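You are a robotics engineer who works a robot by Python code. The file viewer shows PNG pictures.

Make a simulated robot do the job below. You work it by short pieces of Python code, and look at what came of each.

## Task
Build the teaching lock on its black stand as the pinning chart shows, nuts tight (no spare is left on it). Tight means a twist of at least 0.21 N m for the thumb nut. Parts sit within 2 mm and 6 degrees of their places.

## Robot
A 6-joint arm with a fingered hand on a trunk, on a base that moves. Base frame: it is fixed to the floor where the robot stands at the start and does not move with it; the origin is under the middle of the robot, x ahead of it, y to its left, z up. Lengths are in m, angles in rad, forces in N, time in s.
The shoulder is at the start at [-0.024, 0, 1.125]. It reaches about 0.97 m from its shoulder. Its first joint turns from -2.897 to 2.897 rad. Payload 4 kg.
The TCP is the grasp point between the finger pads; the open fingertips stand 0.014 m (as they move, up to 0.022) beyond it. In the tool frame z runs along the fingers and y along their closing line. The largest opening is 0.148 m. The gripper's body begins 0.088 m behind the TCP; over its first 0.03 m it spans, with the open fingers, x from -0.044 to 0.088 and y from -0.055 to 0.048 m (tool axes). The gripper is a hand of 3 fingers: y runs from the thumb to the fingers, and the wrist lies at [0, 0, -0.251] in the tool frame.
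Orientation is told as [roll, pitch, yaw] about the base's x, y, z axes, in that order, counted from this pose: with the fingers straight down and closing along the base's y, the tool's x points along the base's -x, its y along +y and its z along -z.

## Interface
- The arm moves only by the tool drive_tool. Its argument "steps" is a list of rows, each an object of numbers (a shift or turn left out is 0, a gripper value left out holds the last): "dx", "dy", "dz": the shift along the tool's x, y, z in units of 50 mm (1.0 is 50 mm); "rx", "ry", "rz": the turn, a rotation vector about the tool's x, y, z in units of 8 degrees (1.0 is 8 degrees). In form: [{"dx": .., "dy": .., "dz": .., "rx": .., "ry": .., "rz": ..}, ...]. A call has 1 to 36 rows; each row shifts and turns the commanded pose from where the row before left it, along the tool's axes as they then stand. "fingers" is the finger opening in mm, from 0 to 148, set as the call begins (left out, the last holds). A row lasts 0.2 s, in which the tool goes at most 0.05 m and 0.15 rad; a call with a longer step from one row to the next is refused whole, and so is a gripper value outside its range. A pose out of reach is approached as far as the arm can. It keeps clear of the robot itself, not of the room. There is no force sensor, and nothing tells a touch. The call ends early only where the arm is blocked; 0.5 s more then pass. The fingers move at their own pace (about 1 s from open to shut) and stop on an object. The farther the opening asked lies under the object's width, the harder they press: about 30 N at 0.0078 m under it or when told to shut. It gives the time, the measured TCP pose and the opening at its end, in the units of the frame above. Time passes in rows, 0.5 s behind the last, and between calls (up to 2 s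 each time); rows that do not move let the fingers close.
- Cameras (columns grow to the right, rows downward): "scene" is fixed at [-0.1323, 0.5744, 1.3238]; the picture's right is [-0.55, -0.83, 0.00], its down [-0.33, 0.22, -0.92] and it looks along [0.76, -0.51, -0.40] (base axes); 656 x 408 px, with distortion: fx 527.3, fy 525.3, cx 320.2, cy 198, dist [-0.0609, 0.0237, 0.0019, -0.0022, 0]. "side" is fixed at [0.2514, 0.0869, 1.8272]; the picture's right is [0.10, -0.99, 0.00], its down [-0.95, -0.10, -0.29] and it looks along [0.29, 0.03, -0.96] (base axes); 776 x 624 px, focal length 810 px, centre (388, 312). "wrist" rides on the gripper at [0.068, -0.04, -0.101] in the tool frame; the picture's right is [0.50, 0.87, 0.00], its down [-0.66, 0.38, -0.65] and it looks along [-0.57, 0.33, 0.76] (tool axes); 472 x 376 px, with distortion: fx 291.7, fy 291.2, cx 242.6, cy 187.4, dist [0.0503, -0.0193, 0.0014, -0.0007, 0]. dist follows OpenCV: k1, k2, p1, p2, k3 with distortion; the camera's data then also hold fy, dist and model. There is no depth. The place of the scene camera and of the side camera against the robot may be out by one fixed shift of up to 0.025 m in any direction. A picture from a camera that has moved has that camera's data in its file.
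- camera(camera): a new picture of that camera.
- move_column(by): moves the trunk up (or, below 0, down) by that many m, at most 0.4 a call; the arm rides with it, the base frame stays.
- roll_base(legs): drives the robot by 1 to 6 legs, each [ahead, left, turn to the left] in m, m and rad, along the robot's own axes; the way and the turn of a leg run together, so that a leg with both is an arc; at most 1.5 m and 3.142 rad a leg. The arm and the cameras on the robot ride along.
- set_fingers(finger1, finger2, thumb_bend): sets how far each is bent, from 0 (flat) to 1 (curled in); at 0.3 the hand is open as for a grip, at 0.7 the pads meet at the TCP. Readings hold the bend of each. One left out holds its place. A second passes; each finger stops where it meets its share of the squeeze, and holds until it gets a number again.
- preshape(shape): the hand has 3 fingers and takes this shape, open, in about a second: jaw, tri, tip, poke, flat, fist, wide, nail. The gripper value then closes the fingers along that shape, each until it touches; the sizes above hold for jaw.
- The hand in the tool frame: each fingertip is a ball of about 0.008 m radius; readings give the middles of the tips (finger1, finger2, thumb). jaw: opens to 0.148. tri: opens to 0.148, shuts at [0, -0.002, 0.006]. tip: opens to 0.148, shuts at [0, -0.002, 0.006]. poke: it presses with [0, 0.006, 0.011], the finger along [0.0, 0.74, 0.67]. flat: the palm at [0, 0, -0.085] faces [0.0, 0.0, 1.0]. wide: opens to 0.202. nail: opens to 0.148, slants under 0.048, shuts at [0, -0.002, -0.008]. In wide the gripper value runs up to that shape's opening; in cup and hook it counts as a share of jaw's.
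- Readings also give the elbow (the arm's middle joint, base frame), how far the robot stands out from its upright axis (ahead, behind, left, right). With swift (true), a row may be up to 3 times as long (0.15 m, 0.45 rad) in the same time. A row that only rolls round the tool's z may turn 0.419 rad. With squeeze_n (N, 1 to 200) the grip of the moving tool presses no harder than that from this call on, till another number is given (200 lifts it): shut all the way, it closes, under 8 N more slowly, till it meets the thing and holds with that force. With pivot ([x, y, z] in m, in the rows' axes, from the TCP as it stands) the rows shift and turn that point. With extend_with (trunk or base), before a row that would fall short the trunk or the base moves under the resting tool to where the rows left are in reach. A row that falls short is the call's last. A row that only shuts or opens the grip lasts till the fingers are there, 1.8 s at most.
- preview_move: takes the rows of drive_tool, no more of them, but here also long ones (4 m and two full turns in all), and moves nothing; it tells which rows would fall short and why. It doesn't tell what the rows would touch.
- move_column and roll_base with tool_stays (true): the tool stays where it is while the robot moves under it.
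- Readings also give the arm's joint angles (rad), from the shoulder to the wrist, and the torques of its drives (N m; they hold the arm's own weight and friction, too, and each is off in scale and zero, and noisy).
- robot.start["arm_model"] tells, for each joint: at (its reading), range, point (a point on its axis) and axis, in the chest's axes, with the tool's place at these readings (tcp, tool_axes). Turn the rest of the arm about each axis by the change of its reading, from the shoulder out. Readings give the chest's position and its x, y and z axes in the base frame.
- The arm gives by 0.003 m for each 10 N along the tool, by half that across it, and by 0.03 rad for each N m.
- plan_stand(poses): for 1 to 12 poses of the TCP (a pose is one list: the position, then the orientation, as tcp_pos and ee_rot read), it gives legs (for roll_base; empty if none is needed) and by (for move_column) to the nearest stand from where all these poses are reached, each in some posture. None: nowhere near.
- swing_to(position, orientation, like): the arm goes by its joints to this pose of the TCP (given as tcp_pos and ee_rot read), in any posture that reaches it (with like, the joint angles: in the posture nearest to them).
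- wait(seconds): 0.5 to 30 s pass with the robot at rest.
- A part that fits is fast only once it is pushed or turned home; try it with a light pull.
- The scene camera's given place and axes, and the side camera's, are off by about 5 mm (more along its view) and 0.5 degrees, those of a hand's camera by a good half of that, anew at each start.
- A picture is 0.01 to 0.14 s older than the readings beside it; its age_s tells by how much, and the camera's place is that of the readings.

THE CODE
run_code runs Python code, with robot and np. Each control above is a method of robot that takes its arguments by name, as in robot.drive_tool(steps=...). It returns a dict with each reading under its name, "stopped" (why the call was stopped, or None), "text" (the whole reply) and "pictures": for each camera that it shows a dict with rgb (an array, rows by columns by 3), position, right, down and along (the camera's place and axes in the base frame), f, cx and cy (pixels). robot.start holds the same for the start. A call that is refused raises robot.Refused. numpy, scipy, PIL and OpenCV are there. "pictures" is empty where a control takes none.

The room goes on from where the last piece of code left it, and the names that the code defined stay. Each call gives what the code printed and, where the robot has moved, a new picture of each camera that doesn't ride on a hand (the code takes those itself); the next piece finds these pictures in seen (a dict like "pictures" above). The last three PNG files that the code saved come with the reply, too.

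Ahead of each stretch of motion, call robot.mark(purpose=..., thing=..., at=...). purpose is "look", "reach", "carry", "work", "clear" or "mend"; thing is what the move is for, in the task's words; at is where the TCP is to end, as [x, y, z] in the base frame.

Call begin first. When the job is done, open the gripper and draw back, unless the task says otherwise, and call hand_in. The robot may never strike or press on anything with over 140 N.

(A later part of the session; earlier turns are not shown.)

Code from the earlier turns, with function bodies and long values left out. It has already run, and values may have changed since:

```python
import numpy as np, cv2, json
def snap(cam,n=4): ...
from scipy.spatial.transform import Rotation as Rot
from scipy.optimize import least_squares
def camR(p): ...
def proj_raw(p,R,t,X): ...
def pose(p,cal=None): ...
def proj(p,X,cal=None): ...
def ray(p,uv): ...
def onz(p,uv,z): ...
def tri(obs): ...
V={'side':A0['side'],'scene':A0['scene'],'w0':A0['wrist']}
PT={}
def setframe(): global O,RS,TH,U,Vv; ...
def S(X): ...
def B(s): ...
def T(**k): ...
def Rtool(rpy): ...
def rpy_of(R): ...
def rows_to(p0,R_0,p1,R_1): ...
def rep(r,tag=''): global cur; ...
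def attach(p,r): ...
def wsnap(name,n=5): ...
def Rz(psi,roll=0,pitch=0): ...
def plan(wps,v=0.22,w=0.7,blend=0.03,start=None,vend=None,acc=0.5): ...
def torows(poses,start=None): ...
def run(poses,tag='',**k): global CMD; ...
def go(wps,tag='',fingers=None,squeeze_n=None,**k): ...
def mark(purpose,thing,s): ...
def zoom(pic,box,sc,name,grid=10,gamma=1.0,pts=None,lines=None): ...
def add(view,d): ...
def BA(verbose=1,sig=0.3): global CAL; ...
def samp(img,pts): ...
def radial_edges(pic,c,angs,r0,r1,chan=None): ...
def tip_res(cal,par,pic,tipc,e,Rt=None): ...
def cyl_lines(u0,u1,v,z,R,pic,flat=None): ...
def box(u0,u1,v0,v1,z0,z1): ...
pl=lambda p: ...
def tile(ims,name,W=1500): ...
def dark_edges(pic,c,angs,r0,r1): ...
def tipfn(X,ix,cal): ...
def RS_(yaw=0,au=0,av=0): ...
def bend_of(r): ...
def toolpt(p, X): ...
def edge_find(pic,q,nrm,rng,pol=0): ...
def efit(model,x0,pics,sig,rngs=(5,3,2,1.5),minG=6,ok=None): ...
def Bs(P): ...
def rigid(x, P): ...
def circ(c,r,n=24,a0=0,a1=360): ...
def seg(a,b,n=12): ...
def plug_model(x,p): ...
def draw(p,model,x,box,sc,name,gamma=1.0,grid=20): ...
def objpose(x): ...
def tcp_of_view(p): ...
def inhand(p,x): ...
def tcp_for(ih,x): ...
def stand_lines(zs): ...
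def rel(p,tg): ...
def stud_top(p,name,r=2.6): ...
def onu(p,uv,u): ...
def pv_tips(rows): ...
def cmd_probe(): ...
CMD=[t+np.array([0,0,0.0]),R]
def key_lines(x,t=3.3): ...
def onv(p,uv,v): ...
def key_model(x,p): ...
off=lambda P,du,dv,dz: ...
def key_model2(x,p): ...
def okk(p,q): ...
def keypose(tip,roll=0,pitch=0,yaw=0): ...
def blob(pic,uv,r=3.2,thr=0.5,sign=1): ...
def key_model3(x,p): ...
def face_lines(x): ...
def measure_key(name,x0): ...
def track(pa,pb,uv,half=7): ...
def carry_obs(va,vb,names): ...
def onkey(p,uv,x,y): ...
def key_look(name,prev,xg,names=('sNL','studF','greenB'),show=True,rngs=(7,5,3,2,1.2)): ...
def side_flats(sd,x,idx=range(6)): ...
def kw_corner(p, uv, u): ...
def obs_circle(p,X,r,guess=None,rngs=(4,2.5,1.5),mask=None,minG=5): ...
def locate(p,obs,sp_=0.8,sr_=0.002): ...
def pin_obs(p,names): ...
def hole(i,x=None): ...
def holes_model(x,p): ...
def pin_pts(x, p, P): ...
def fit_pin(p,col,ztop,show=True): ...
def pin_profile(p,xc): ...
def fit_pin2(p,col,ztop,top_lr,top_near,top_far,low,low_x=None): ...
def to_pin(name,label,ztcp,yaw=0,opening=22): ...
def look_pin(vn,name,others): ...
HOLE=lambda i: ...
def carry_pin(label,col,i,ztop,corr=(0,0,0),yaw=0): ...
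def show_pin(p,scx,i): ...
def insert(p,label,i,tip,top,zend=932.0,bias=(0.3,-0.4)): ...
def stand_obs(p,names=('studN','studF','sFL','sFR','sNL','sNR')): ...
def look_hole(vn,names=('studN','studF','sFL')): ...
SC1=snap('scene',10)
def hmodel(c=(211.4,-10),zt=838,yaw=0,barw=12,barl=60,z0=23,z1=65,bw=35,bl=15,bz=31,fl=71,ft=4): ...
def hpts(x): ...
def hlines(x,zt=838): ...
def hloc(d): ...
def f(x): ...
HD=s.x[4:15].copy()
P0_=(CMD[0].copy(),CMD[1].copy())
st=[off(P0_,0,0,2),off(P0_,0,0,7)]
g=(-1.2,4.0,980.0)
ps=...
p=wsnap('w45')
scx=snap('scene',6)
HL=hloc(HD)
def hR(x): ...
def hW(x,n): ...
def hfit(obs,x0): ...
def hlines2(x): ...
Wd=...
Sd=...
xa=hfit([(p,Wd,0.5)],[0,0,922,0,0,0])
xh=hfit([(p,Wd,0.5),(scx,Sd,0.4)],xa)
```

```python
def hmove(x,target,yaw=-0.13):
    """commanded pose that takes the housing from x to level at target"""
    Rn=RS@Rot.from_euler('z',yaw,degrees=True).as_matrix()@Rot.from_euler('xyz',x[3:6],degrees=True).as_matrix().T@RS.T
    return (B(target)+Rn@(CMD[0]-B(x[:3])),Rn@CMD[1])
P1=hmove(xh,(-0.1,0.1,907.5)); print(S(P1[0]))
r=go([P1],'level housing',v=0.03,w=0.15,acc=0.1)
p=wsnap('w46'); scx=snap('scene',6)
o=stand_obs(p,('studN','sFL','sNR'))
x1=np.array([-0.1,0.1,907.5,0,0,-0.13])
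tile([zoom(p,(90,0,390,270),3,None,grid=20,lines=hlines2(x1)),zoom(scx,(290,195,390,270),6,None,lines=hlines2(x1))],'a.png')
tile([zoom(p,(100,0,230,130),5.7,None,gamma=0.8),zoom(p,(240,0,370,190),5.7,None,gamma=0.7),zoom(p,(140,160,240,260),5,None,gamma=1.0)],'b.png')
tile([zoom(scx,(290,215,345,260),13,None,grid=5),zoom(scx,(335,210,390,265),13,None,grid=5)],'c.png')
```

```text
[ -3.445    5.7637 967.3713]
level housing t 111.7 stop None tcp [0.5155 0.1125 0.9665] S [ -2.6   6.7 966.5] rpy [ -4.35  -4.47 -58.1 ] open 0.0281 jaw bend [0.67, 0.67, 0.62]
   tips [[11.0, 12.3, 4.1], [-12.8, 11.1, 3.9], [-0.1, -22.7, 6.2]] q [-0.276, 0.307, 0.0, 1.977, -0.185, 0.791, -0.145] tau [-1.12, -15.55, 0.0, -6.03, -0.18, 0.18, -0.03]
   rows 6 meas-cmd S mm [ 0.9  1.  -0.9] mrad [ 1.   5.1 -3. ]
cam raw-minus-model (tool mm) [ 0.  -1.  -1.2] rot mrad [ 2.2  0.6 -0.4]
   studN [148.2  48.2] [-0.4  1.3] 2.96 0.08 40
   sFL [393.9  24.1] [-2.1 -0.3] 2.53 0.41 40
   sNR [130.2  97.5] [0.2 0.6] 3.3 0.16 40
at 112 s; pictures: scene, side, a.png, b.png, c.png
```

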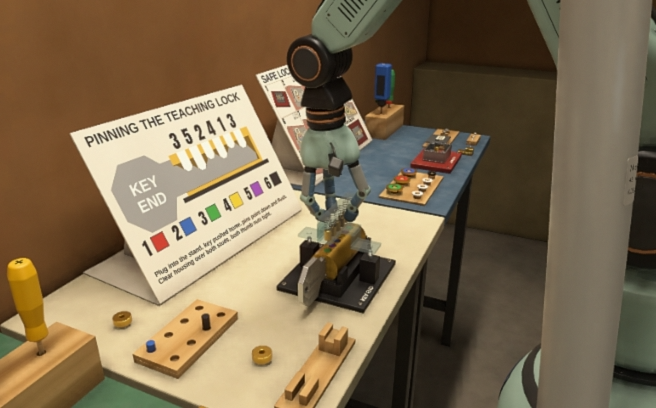

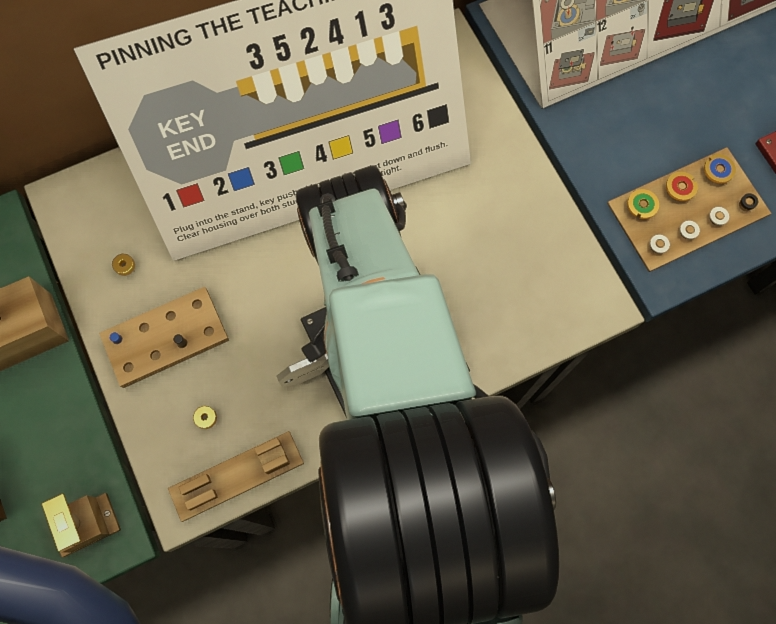

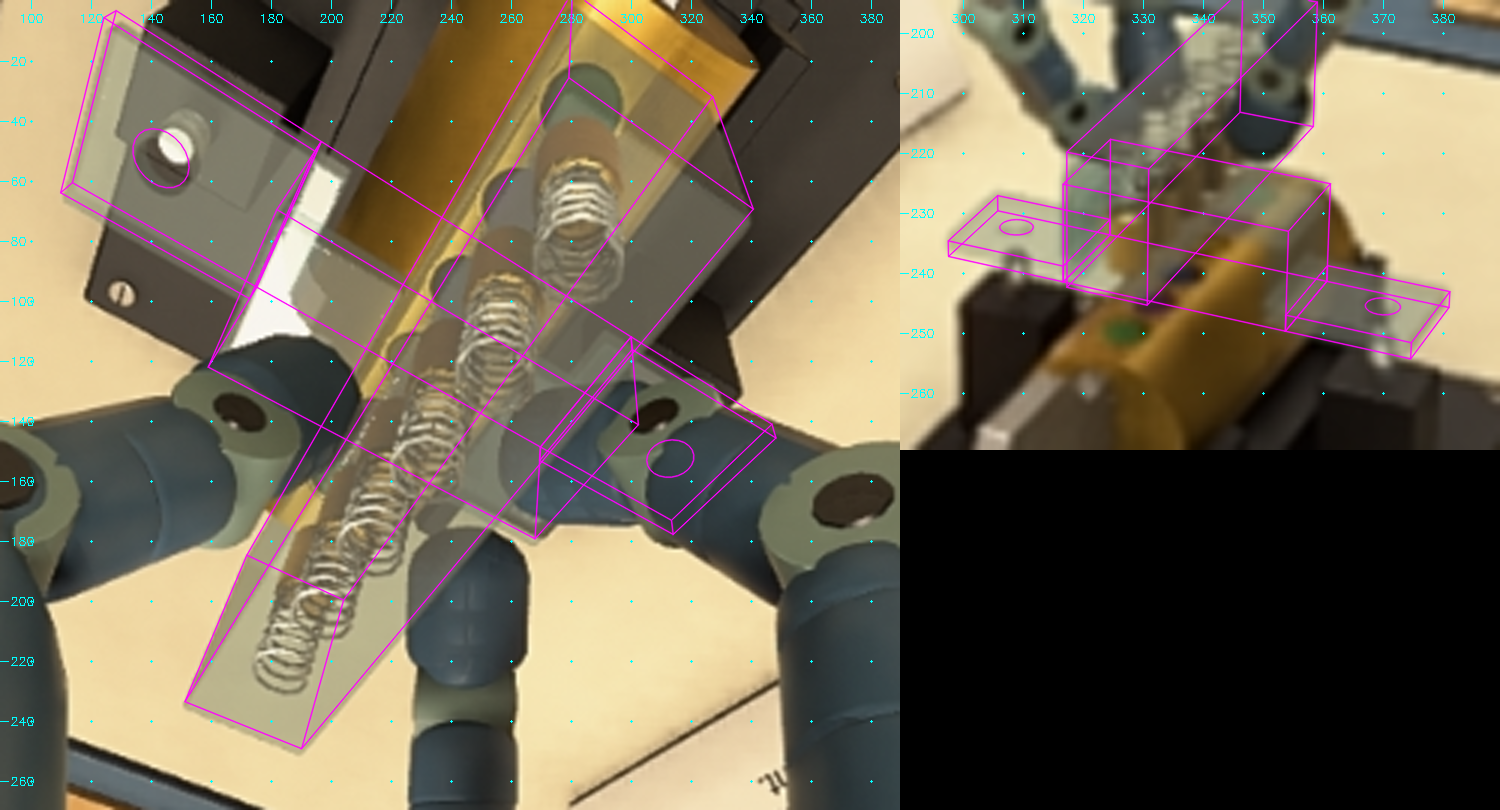

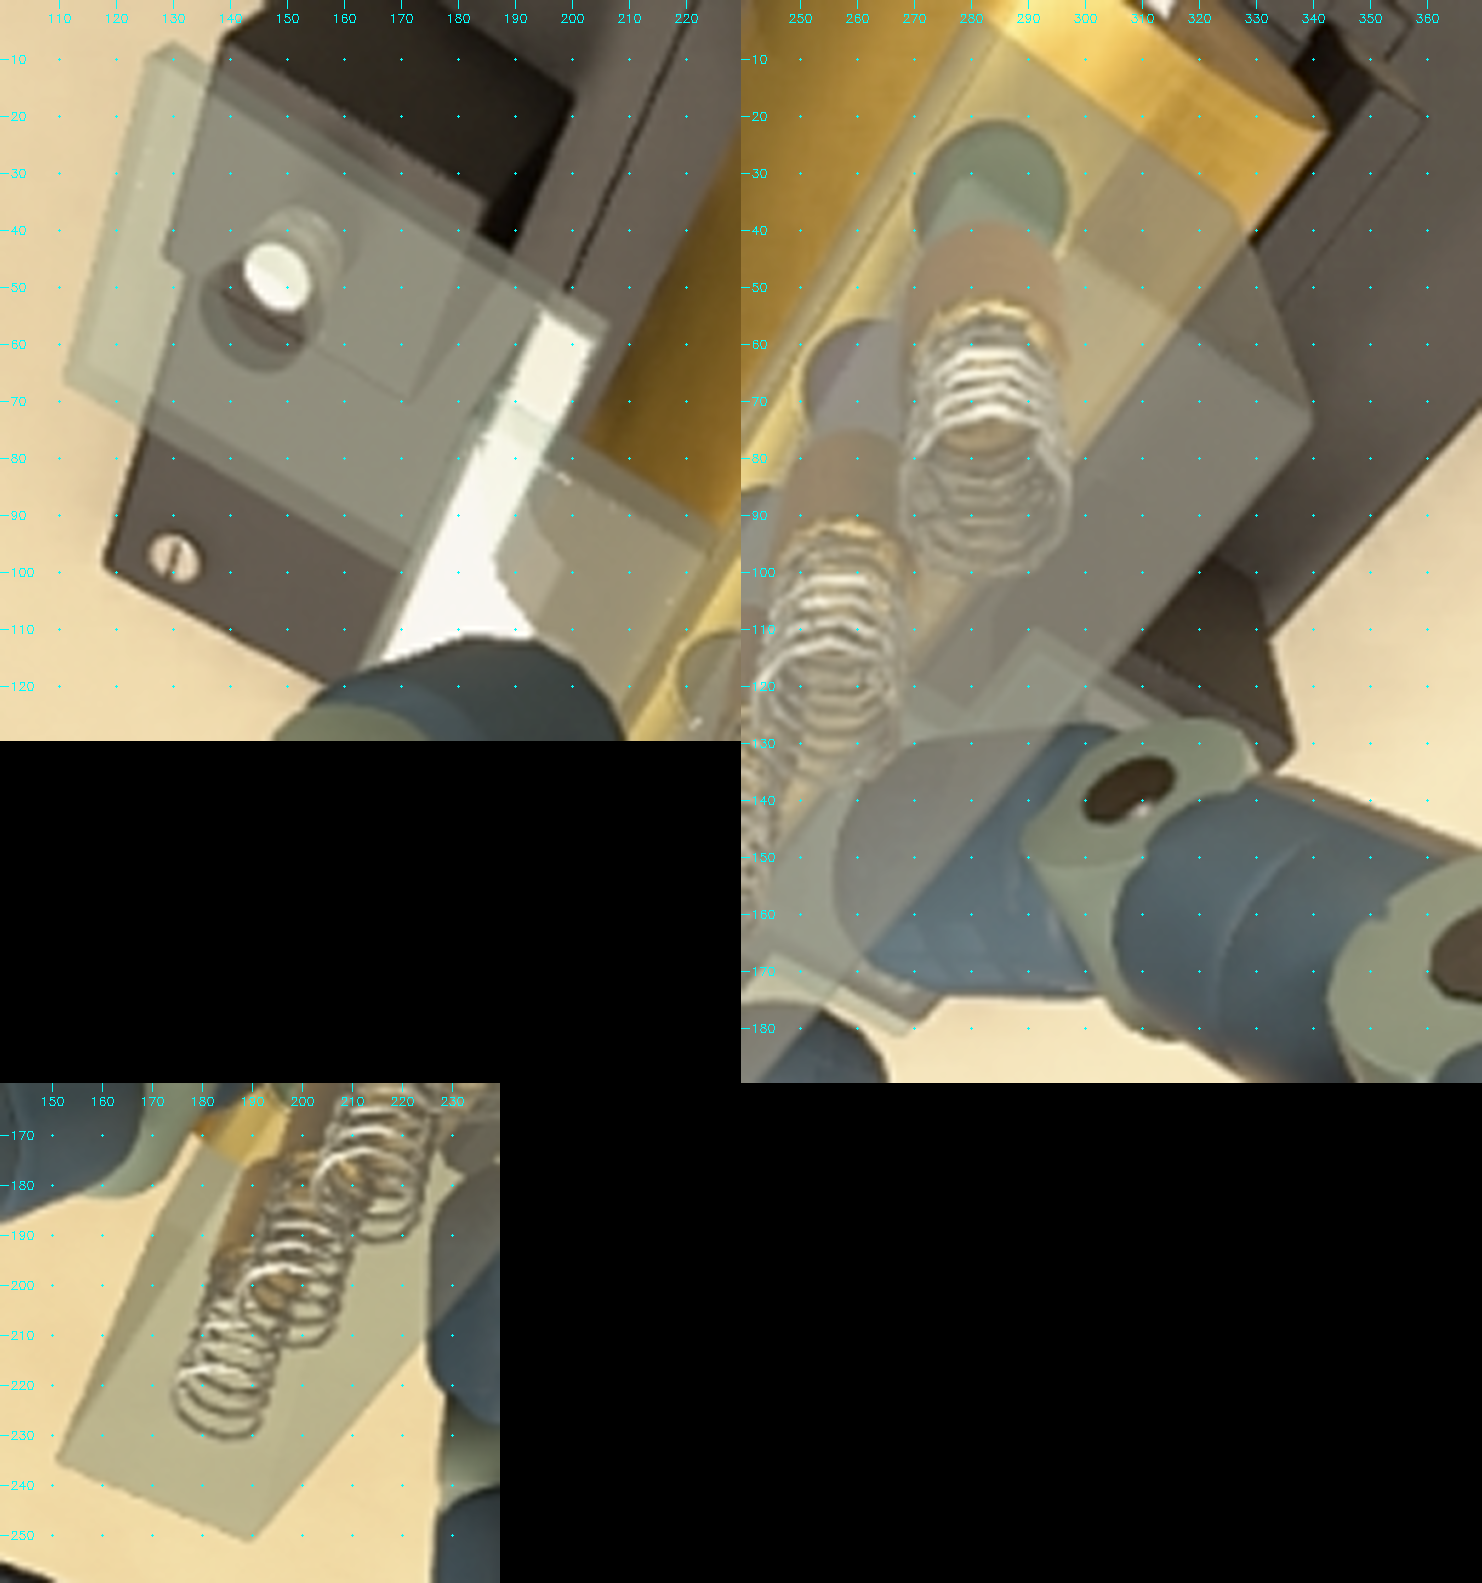

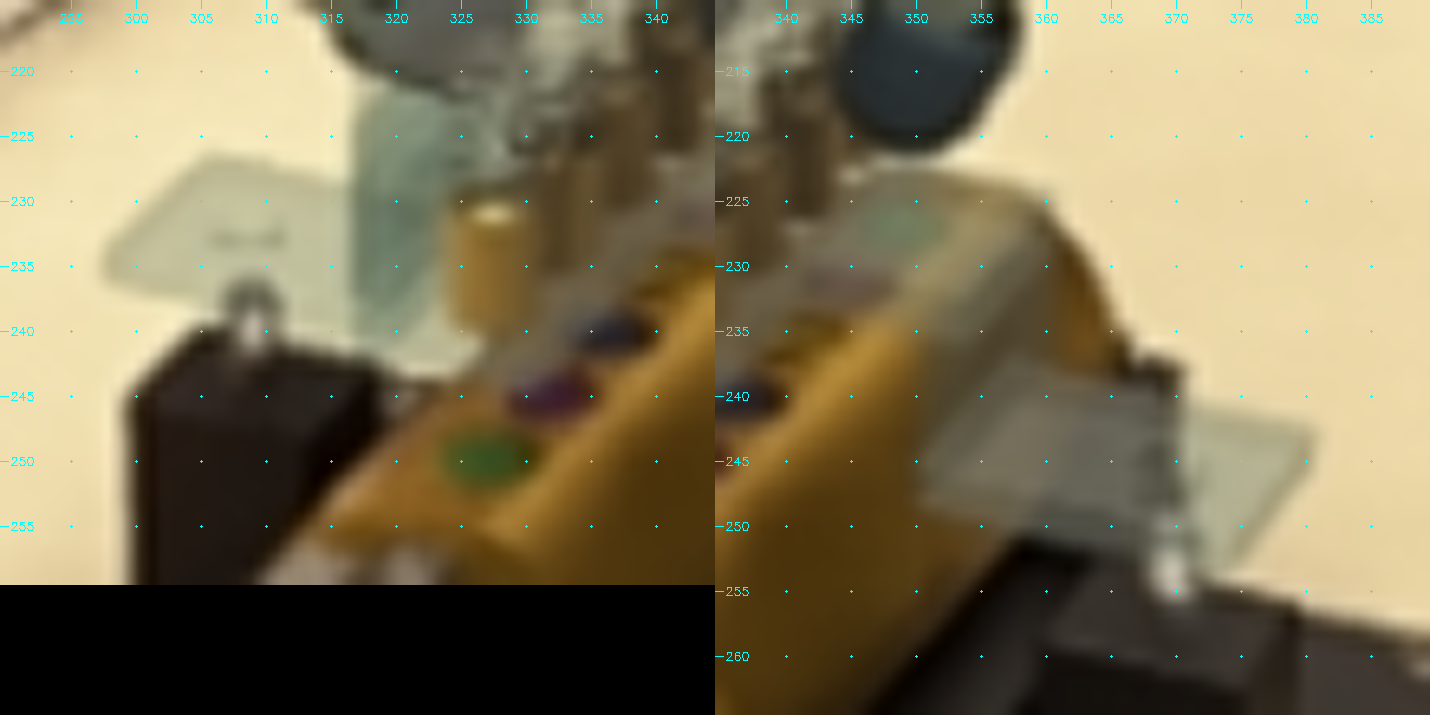

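```python
locate(p,{'studN':np.array([148.2,48.2]),'sNR':np.array([130.2,97.5]),'sFL':np.array([393.9,24.1])})
Wd={'fl_bFL':(129.8,6.8),'fl_tFL':(125,9.5),'fl_tNL':(110.3,66.8),'htL':(144.3,54.8),'in_bFL':(206.6,56.5),'br_tFL':(181.5,72.7),'bar_bFR':(326.8,35.7),'bar_tFR':(340.2,73),'bar_tFL':(278.3,30.3),'br_tNR':(268.2,181.5),'bar_tNL':(150.6,235.8),'bar_tNR':(189.6,251.5)}
Sd={'fl_tNR':(305.5,226.3),'fl_bFR':(297.2,236.2),'hR':(308.5,233),'fl_tNL':(381,242.3),'in_bFL':(350,248)}
xh=hfit([(p,Wd,0.5),(scx,Sd,0.4)],x1)
```

```text
locate res 0.26 true tcp [ -3.44   6.86 967.54] true-cmd [0.01 1.1  0.17] rot [ 2.2  5.3 -7.1]
housing [  0.33   1.23 909.02   0.34  -0.27  -0.38] sd [0.21 0.11 0.25 0.14 0.17 0.11]
[('fl_bFL', [-0.6, 0.0]), ('fl_tFL', [0.2, -0.3]), ('fl_tNL', [0.2, -0.0]), ('htL', [-0.4, 0.9]), ('in_bFL', [-0.3, -0.6]), ('br_tFL', [0.7, -0.1]), ('bar_bFR', [-0.3, 0.0]), ('bar_tFR', [-0.4, 0.3]), ('bar_tFL', [0.4, -0.3]), ('br_tNR', [-0.6, 0.1]), ('bar_tNL', [0.5, -0.1]), ('bar_tNR', [0.2, -0.1]), ('fl_tNR', [-0.2, -0.6]), ('fl_bFR', [-0.1, -0.3]), ('hR', [-0.1, -0.7]), ('fl_tNL', [-0.5, -0.1]), ('in_bFL', [-0.1, 0.0])]
holes [ -0.04 -54.45 908.69] [  0.69  56.91 909.35]
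at 112 s; pictures: none, as the robot has not moved
```

```python
Pa=hmove(xh,(-0.1,0.1,907.0)); Pb=hmove(xh,(-0.3,0.0,889.3))
ps=[Pa]+[(Pa[0]+(Pb[0]-Pa[0])*f_,Pa[1]) for f_ in (0.1,0.24,0.42,0.62,0.8,0.93,1.0)]
mark('carry','clear housing',S(Pb[0]))
r=run(ps,'housing down')
p=wsnap('w47'); scx=snap('scene',6)
o=stand_obs(p,('studN','sFL','sNR'))
x1=np.array([-0.1,0.1,890,0,0,-0.13])
tile([zoom(p,(90,0,390,270),3,None,grid=20,lines=hlines2(x1)),zoom(scx,(290,195,390,270),6,None,lines=hlines2(x1))],'a.png')
tile([zoom(p,(100,0,230,130),5.7,None,gamma=0.8),zoom(scx,(290,215,390,275),7.5,None,gamma=0.7)],'b.png')
```

```text
housing down t 113.5 stop None tcp [0.5153 0.1116 0.9537] S [ -1.9   6.1 953.7] rpy [ -4.81  -4.53 -57.52] open 0.0297 jaw bend [0.68, 0.67, 0.62]
   tips [[10.1, 10.8, 2.3], [-11.9, 11.8, 2.2], [-0.1, -22.7, 6.2]] q [-0.278, 0.339, 0.0, 1.981, -0.201, 0.764, -0.138] tau [-0.87, -8.76, 0.17, -2.54, 0.25, -0.24, -0.01]
   rows 8 meas-cmd S mm [1.9 1.2 6.1] mrad [-1.1 -0.7  2. ]
cam raw-minus-model (tool mm) [ 1.7 -1.7 -0.1] rot mrad [-0.8 -3.3  0.9]
   studN [142.5  56. ] [-0.7  2.2] 3.02 0.07 40
   sFL [404.9  33.6] [-0.1  1.4] 3.43 0.11 39
   sNR [125.7 104. ] [0.2 1.2] 3.29 0.13 40
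at 113 s; pictures: scene, side, a.png, b.png
```

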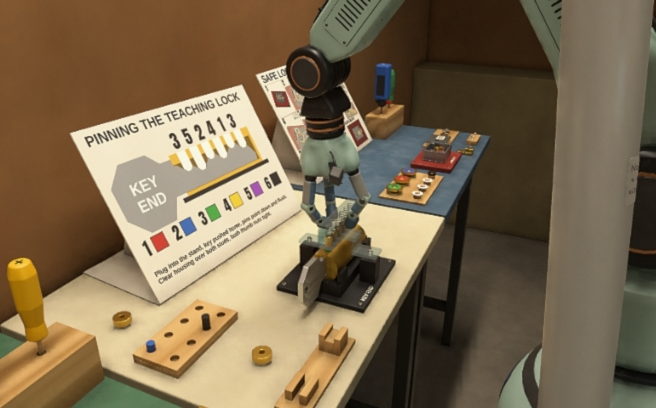

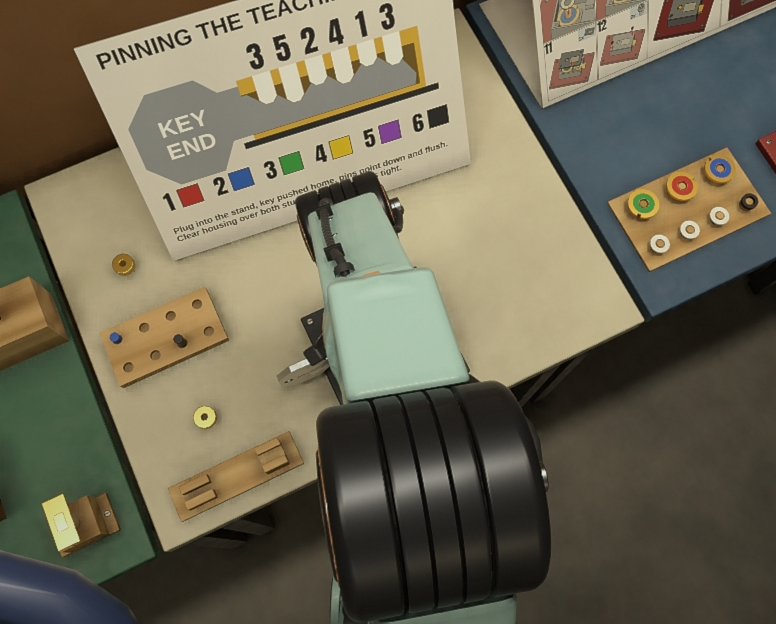

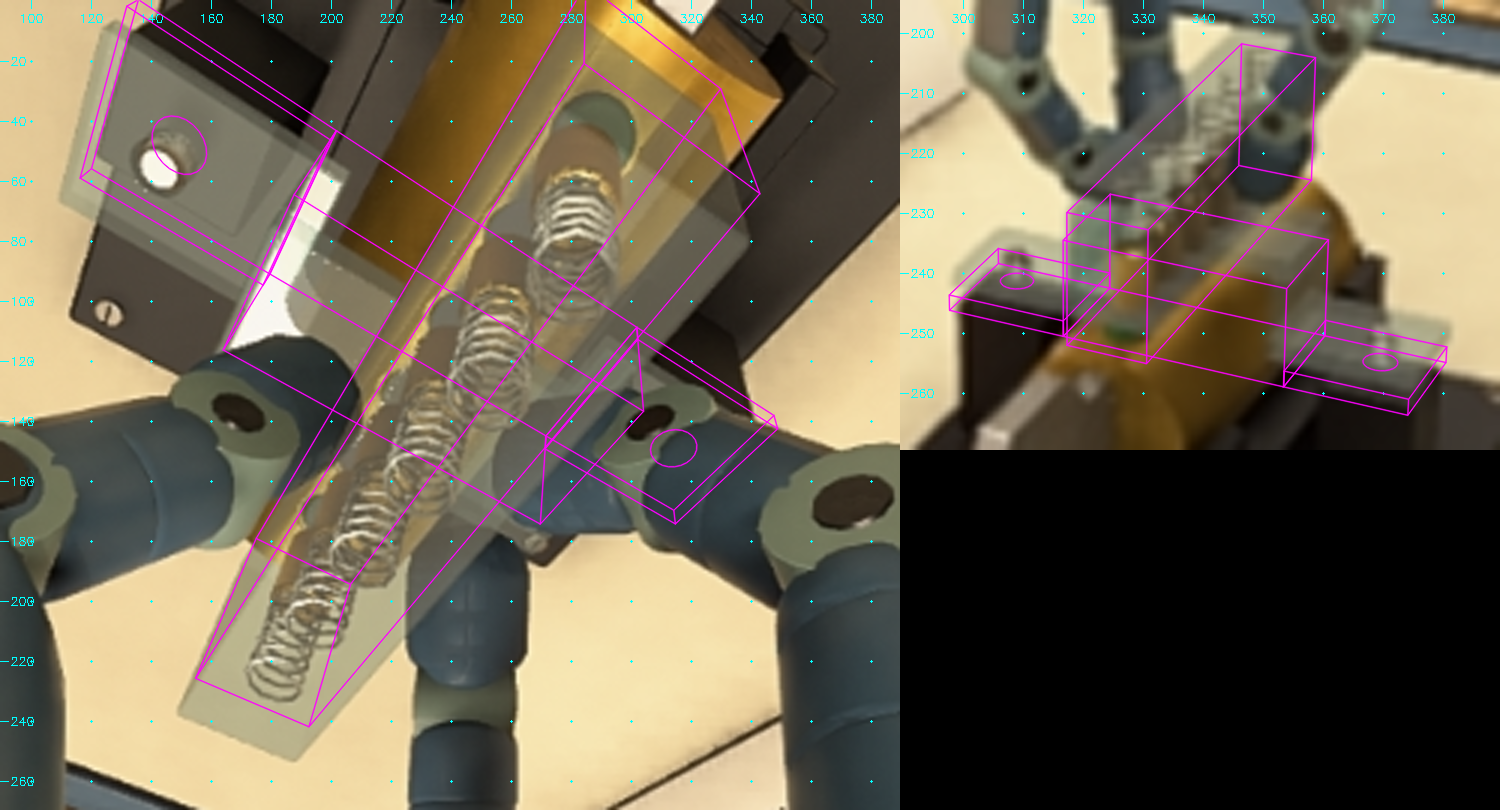

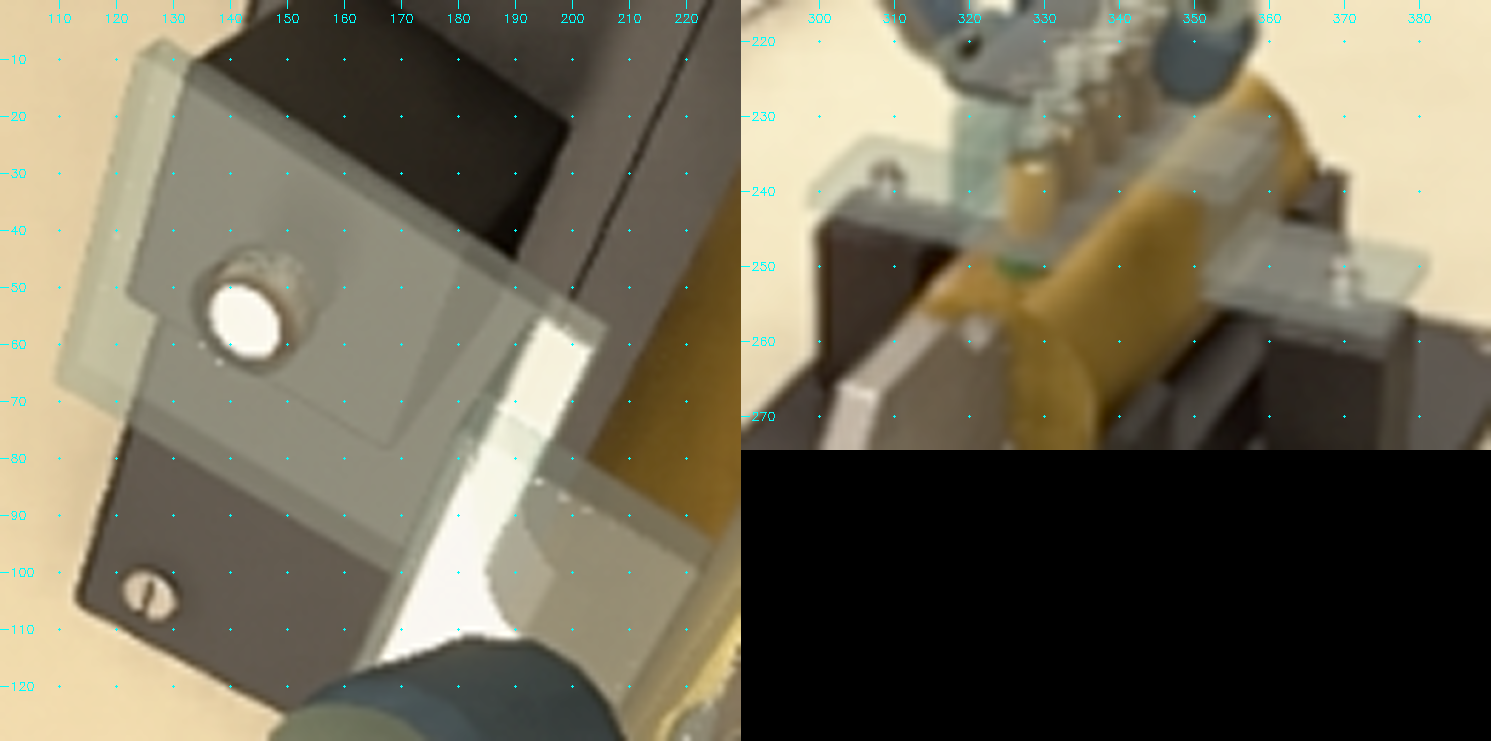

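```python
locate(p,{'studN':np.array([142.5,56.0]),'sNR':np.array([125.7,104.0]),'sFL':np.array([404.9,33.6])})
tile([zoom(p,(240,0,370,190),5.7,None,gamma=0.7),zoom(p,(140,160,240,260),5,None,gamma=1.0)],'a.png')
tile([zoom(scx,(290,220,345,275),13,None,grid=5,gamma=0.7),zoom(scx,(335,220,390,275),13,None,grid=5,gamma=0.7),zoom(SC1,(290,220,345,275),13,None,grid=5,gamma=0.7),zoom(SC1,(335,220,390,275),13,None,grid=5,gamma=0.7)],'b.png')
tile([zoom(V[n],(c[0]-35,c[1]-45,c[0]+45,c[1]+35),9,None,gamma=0.6,lines=box(-11,11,-69,-42,889.9,890)+box(-11,11,42,69,889.9,890)+[circ((0,s_*55.7,z),4,24,0,359.9) for z in (890,897) for s_ in (-1,1)]) for n,k in (('w33','studN'),('w42','studF'),('w36','studN'),('w39','studF')) for c in [proj(V[n],PT[k])[0]]],'c.png')
```

```text
locate res 0.22 true tcp [ -2.66   5.88 952.96] true-cmd [1.16 1.01 5.32] rot [-1.6 -1.9  0.7]
at 113 s; pictures: a.png, b.png, c.png
```

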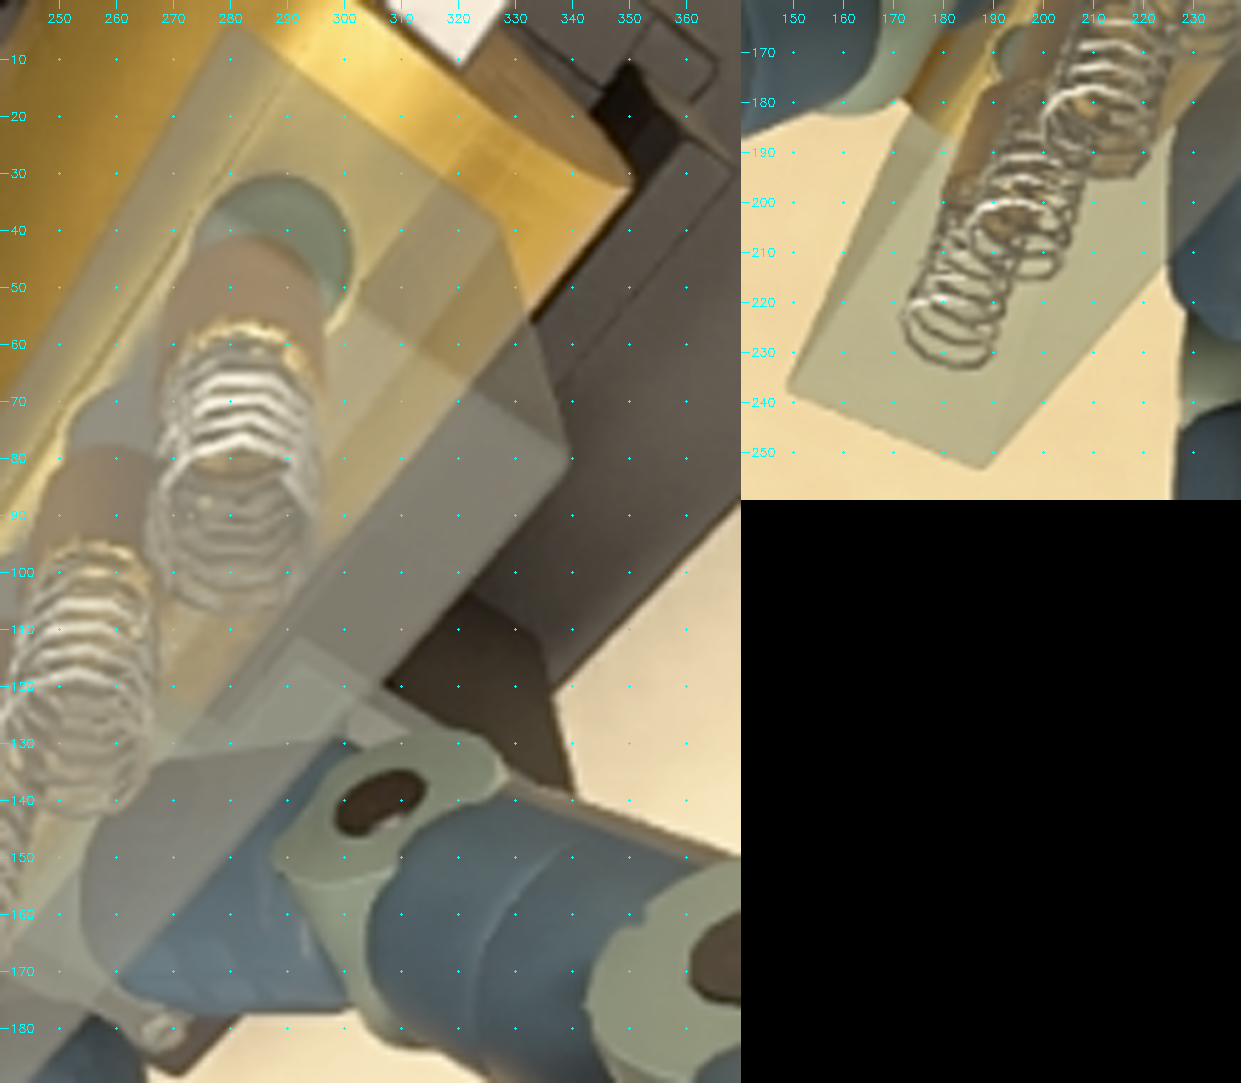

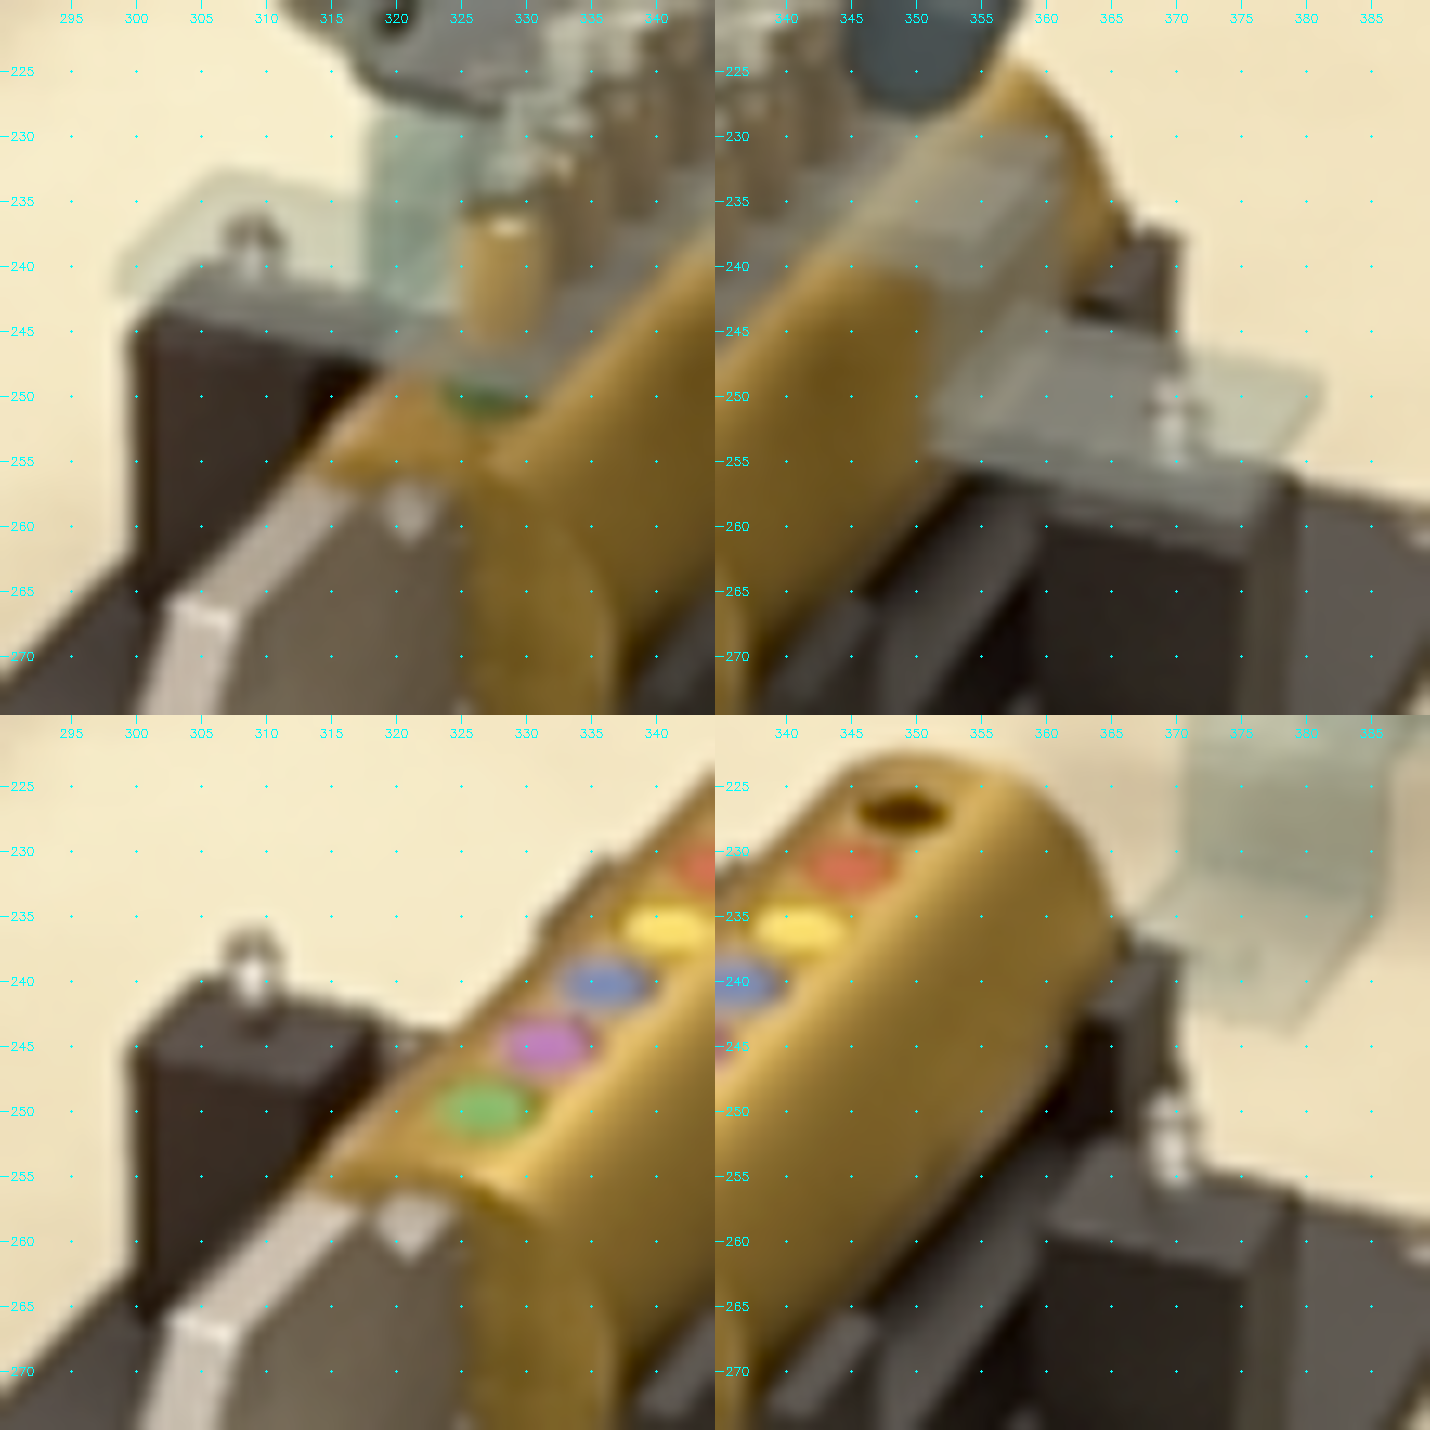

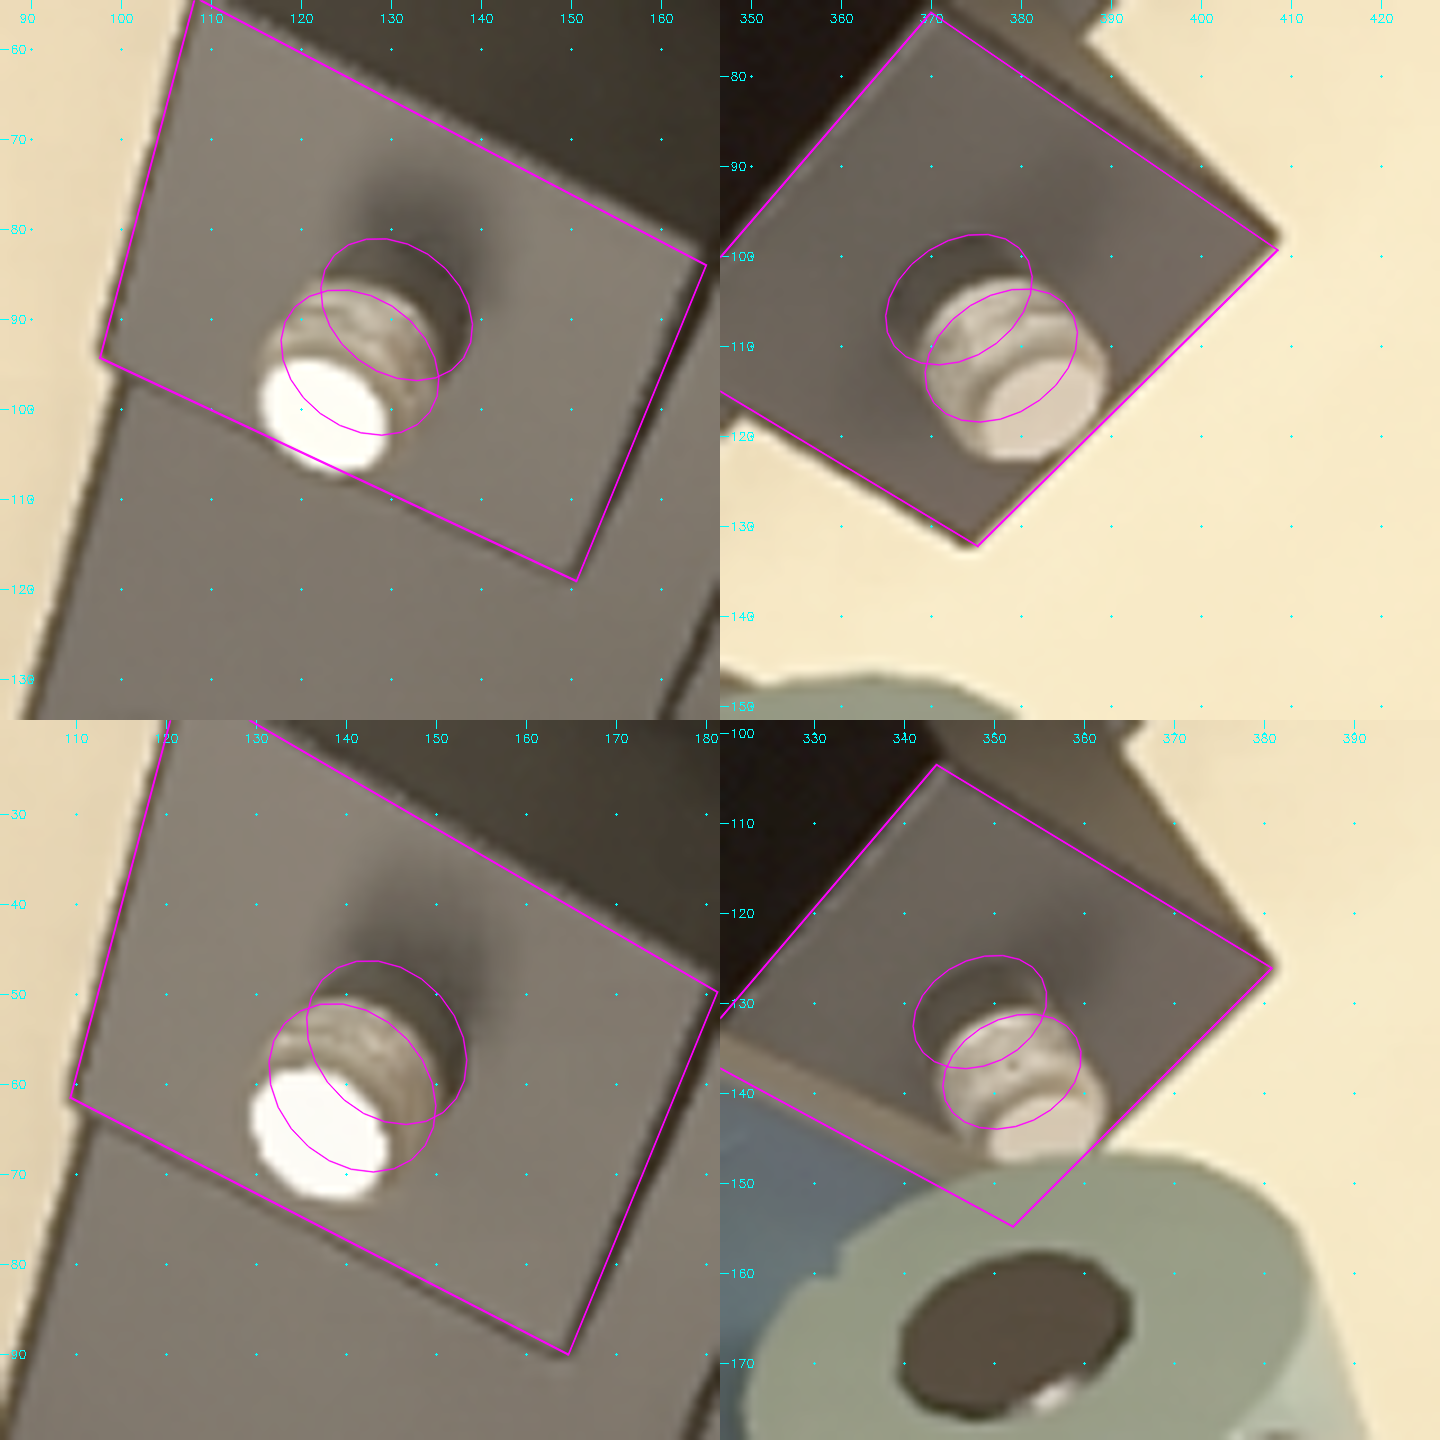

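```python
Wd={'fl_bFL':(128.2,5.8),'fl_tFL':(123.3,8.6),'fl_tNL':(108.8,66.8),'htL':(143.0,55.0),'in_bFL':(206.2,56.7),'br_tFL':(180.5,73.3),'bar_bFL':(280,4),'bar_bFR':(326.5,37.8),'bar_tFR':(339.8,79.5),'bar_tNL':(148.7,237.3),'bar_tNR':(188,253.7),'bar_bNL':(168.8,188.5)}
Sd={'fl_tNR':(306.5,232.3),'fl_bFR':(298,242.3),'fl_tNL':(381.6,248.2),'in_bFL':(350.6,254.3),'br_tNL':(361.3,229.7)}
xh=hfit([(p,Wd,0.5),(scx,Sd,0.4)],x1)
tile([zoom(p,(120,30,170,80),14,None,gamma=0.8,grid=5),zoom(p,(120,30,170,80),14,None,gamma=0.8,grid=5,lines=hlines2(xh)+[circ((-0.24,-55.55,z),4,24,0,359.9) for z in (895.5,)])],'a.png')
```

```text
housing [  1.03  -0.44 896.74  -0.05   0.38  -0.1 ] sd [0.27 0.11 0.3  0.17 0.22 0.15]
[('fl_bFL', [-0.4, 0.4]), ('fl_tFL', [0.2, 0.1]), ('fl_tNL', [0.0, -0.3]), ('htL', [-0.5, 0.8]), ('in_bFL', [-0.4, -0.1]), ('br_tFL', [0.1, 1.0]), ('bar_bFL', [0.5, -1.0]), ('bar_bFR', [0.9, 0.8]), ('bar_tFR', [-0.1, -0.2]), ('bar_tNL', [-0.2, 0.3]), ('bar_tNR', [-0.6, -0.2]), ('bar_bNL', [1.4, -0.7]), ('fl_tNR', [-0.2, 0.0]), ('fl_bFR', [0.2, 0.2]), ('fl_tNL', [-0.3, 0.3]), ('in_bFL', [0.3, 0.0]), ('br_tNL', [0.2, 0.9])]
holes [  0.93 -56.12 896.78] [  1.12  55.24 896.69]
at 113 s; pictures: a.png
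```

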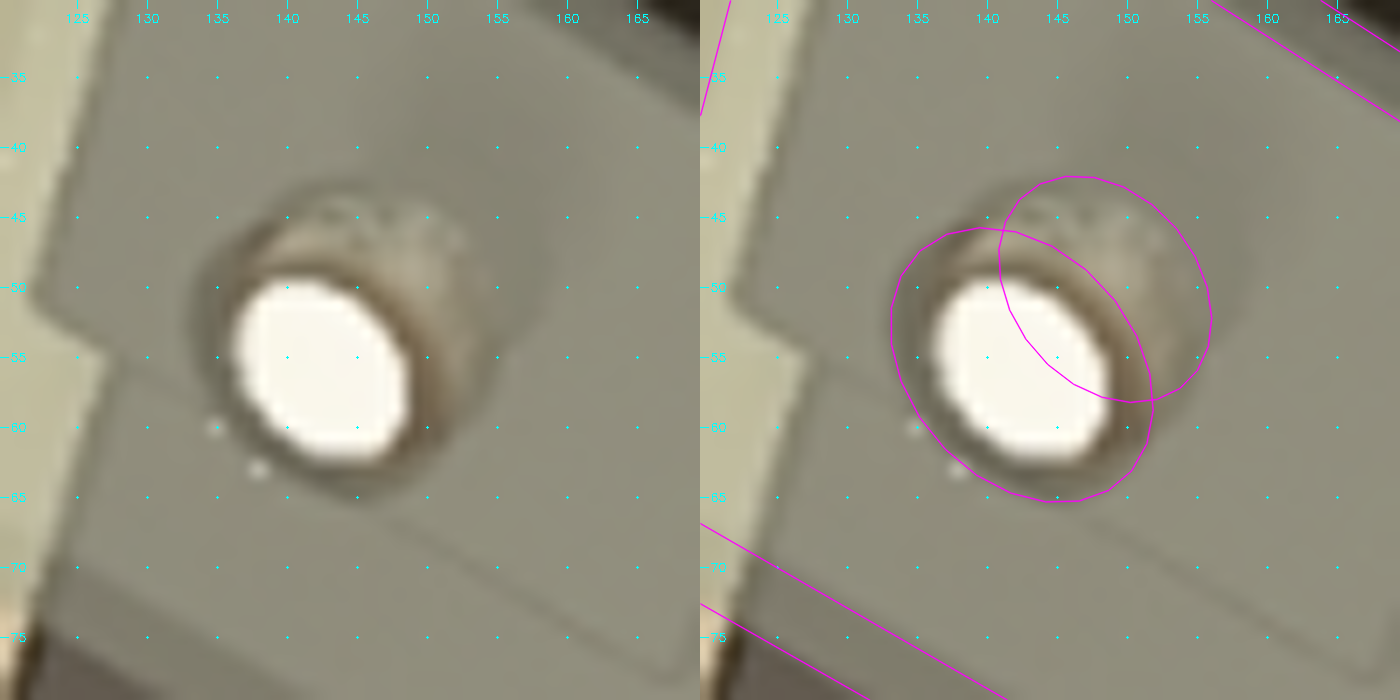

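```python
P0_=(CMD[0].copy(),CMD[1].copy())
mark('mend','clear housing',S(CMD[0])+[-0.6,0.6,0])
r=run([off(P0_,0,0,3.5),off(P0_,-0.3,0.3,6.0),off(P0_,-0.7,0.7,6.0),off(P0_,-0.8,0.7,4.5),off(P0_,-0.8,0.7,2.5),off(P0_,-0.8,0.7,1.0)],'centre housing')
p=wsnap('w48'); scx=snap('scene',6)
o=stand_obs(p,('studN','sFL','sNR'))
tile([zoom(p,(90,0,390,270),3,None,grid=20,lines=hlines2(x1)),zoom(scx,(290,195,390,270),6,None,lines=hlines2(x1))],'a.png')
tile([zoom(p,(100,0,230,130),5.7,None,gamma=0.8),zoom(scx,(290,215,390,275),7.5,None,gamma=0.7)],'b.png')
```

```text
centre housing t 115.1 stop None tcp [0.5142 0.1132 0.9495] S [ -3.9   6.  949.5] rpy [ -4.7   -4.53 -57.64] open 0.0282 jaw bend [0.68, 0.67, 0.62]
   tips [[11.2, 10.9, 3.4], [-11.8, 10.9, 2.8], [0.4, -23.7, 6.0]] q [-0.281, 0.344, 0.0, 1.986, -0.201, 0.752, -0.131] tau [-0.46, -16.07, 0.18, -4.75, -0.01, 0.18, -0.05]
   rows 6 meas-cmd S mm [0.8 0.4 0.9] mrad [ 0.9 -0.7  0.2]
cam raw-minus-model (tool mm) [-0.5 -0.9 -0.1] rot mrad [ 0.6 -1.3 -1.7]
   studN [138.1  61.4] [-0.9  1.1] 2.96 0.11 40
   sFL [404.8  37.6] [0.8 0.8] 3.43 0.1 40
   sNR [122.6 108.1] [-0.1  0.6] 3.29 0.15 40
at 115 s; pictures: scene, side, a.png, b.png
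```

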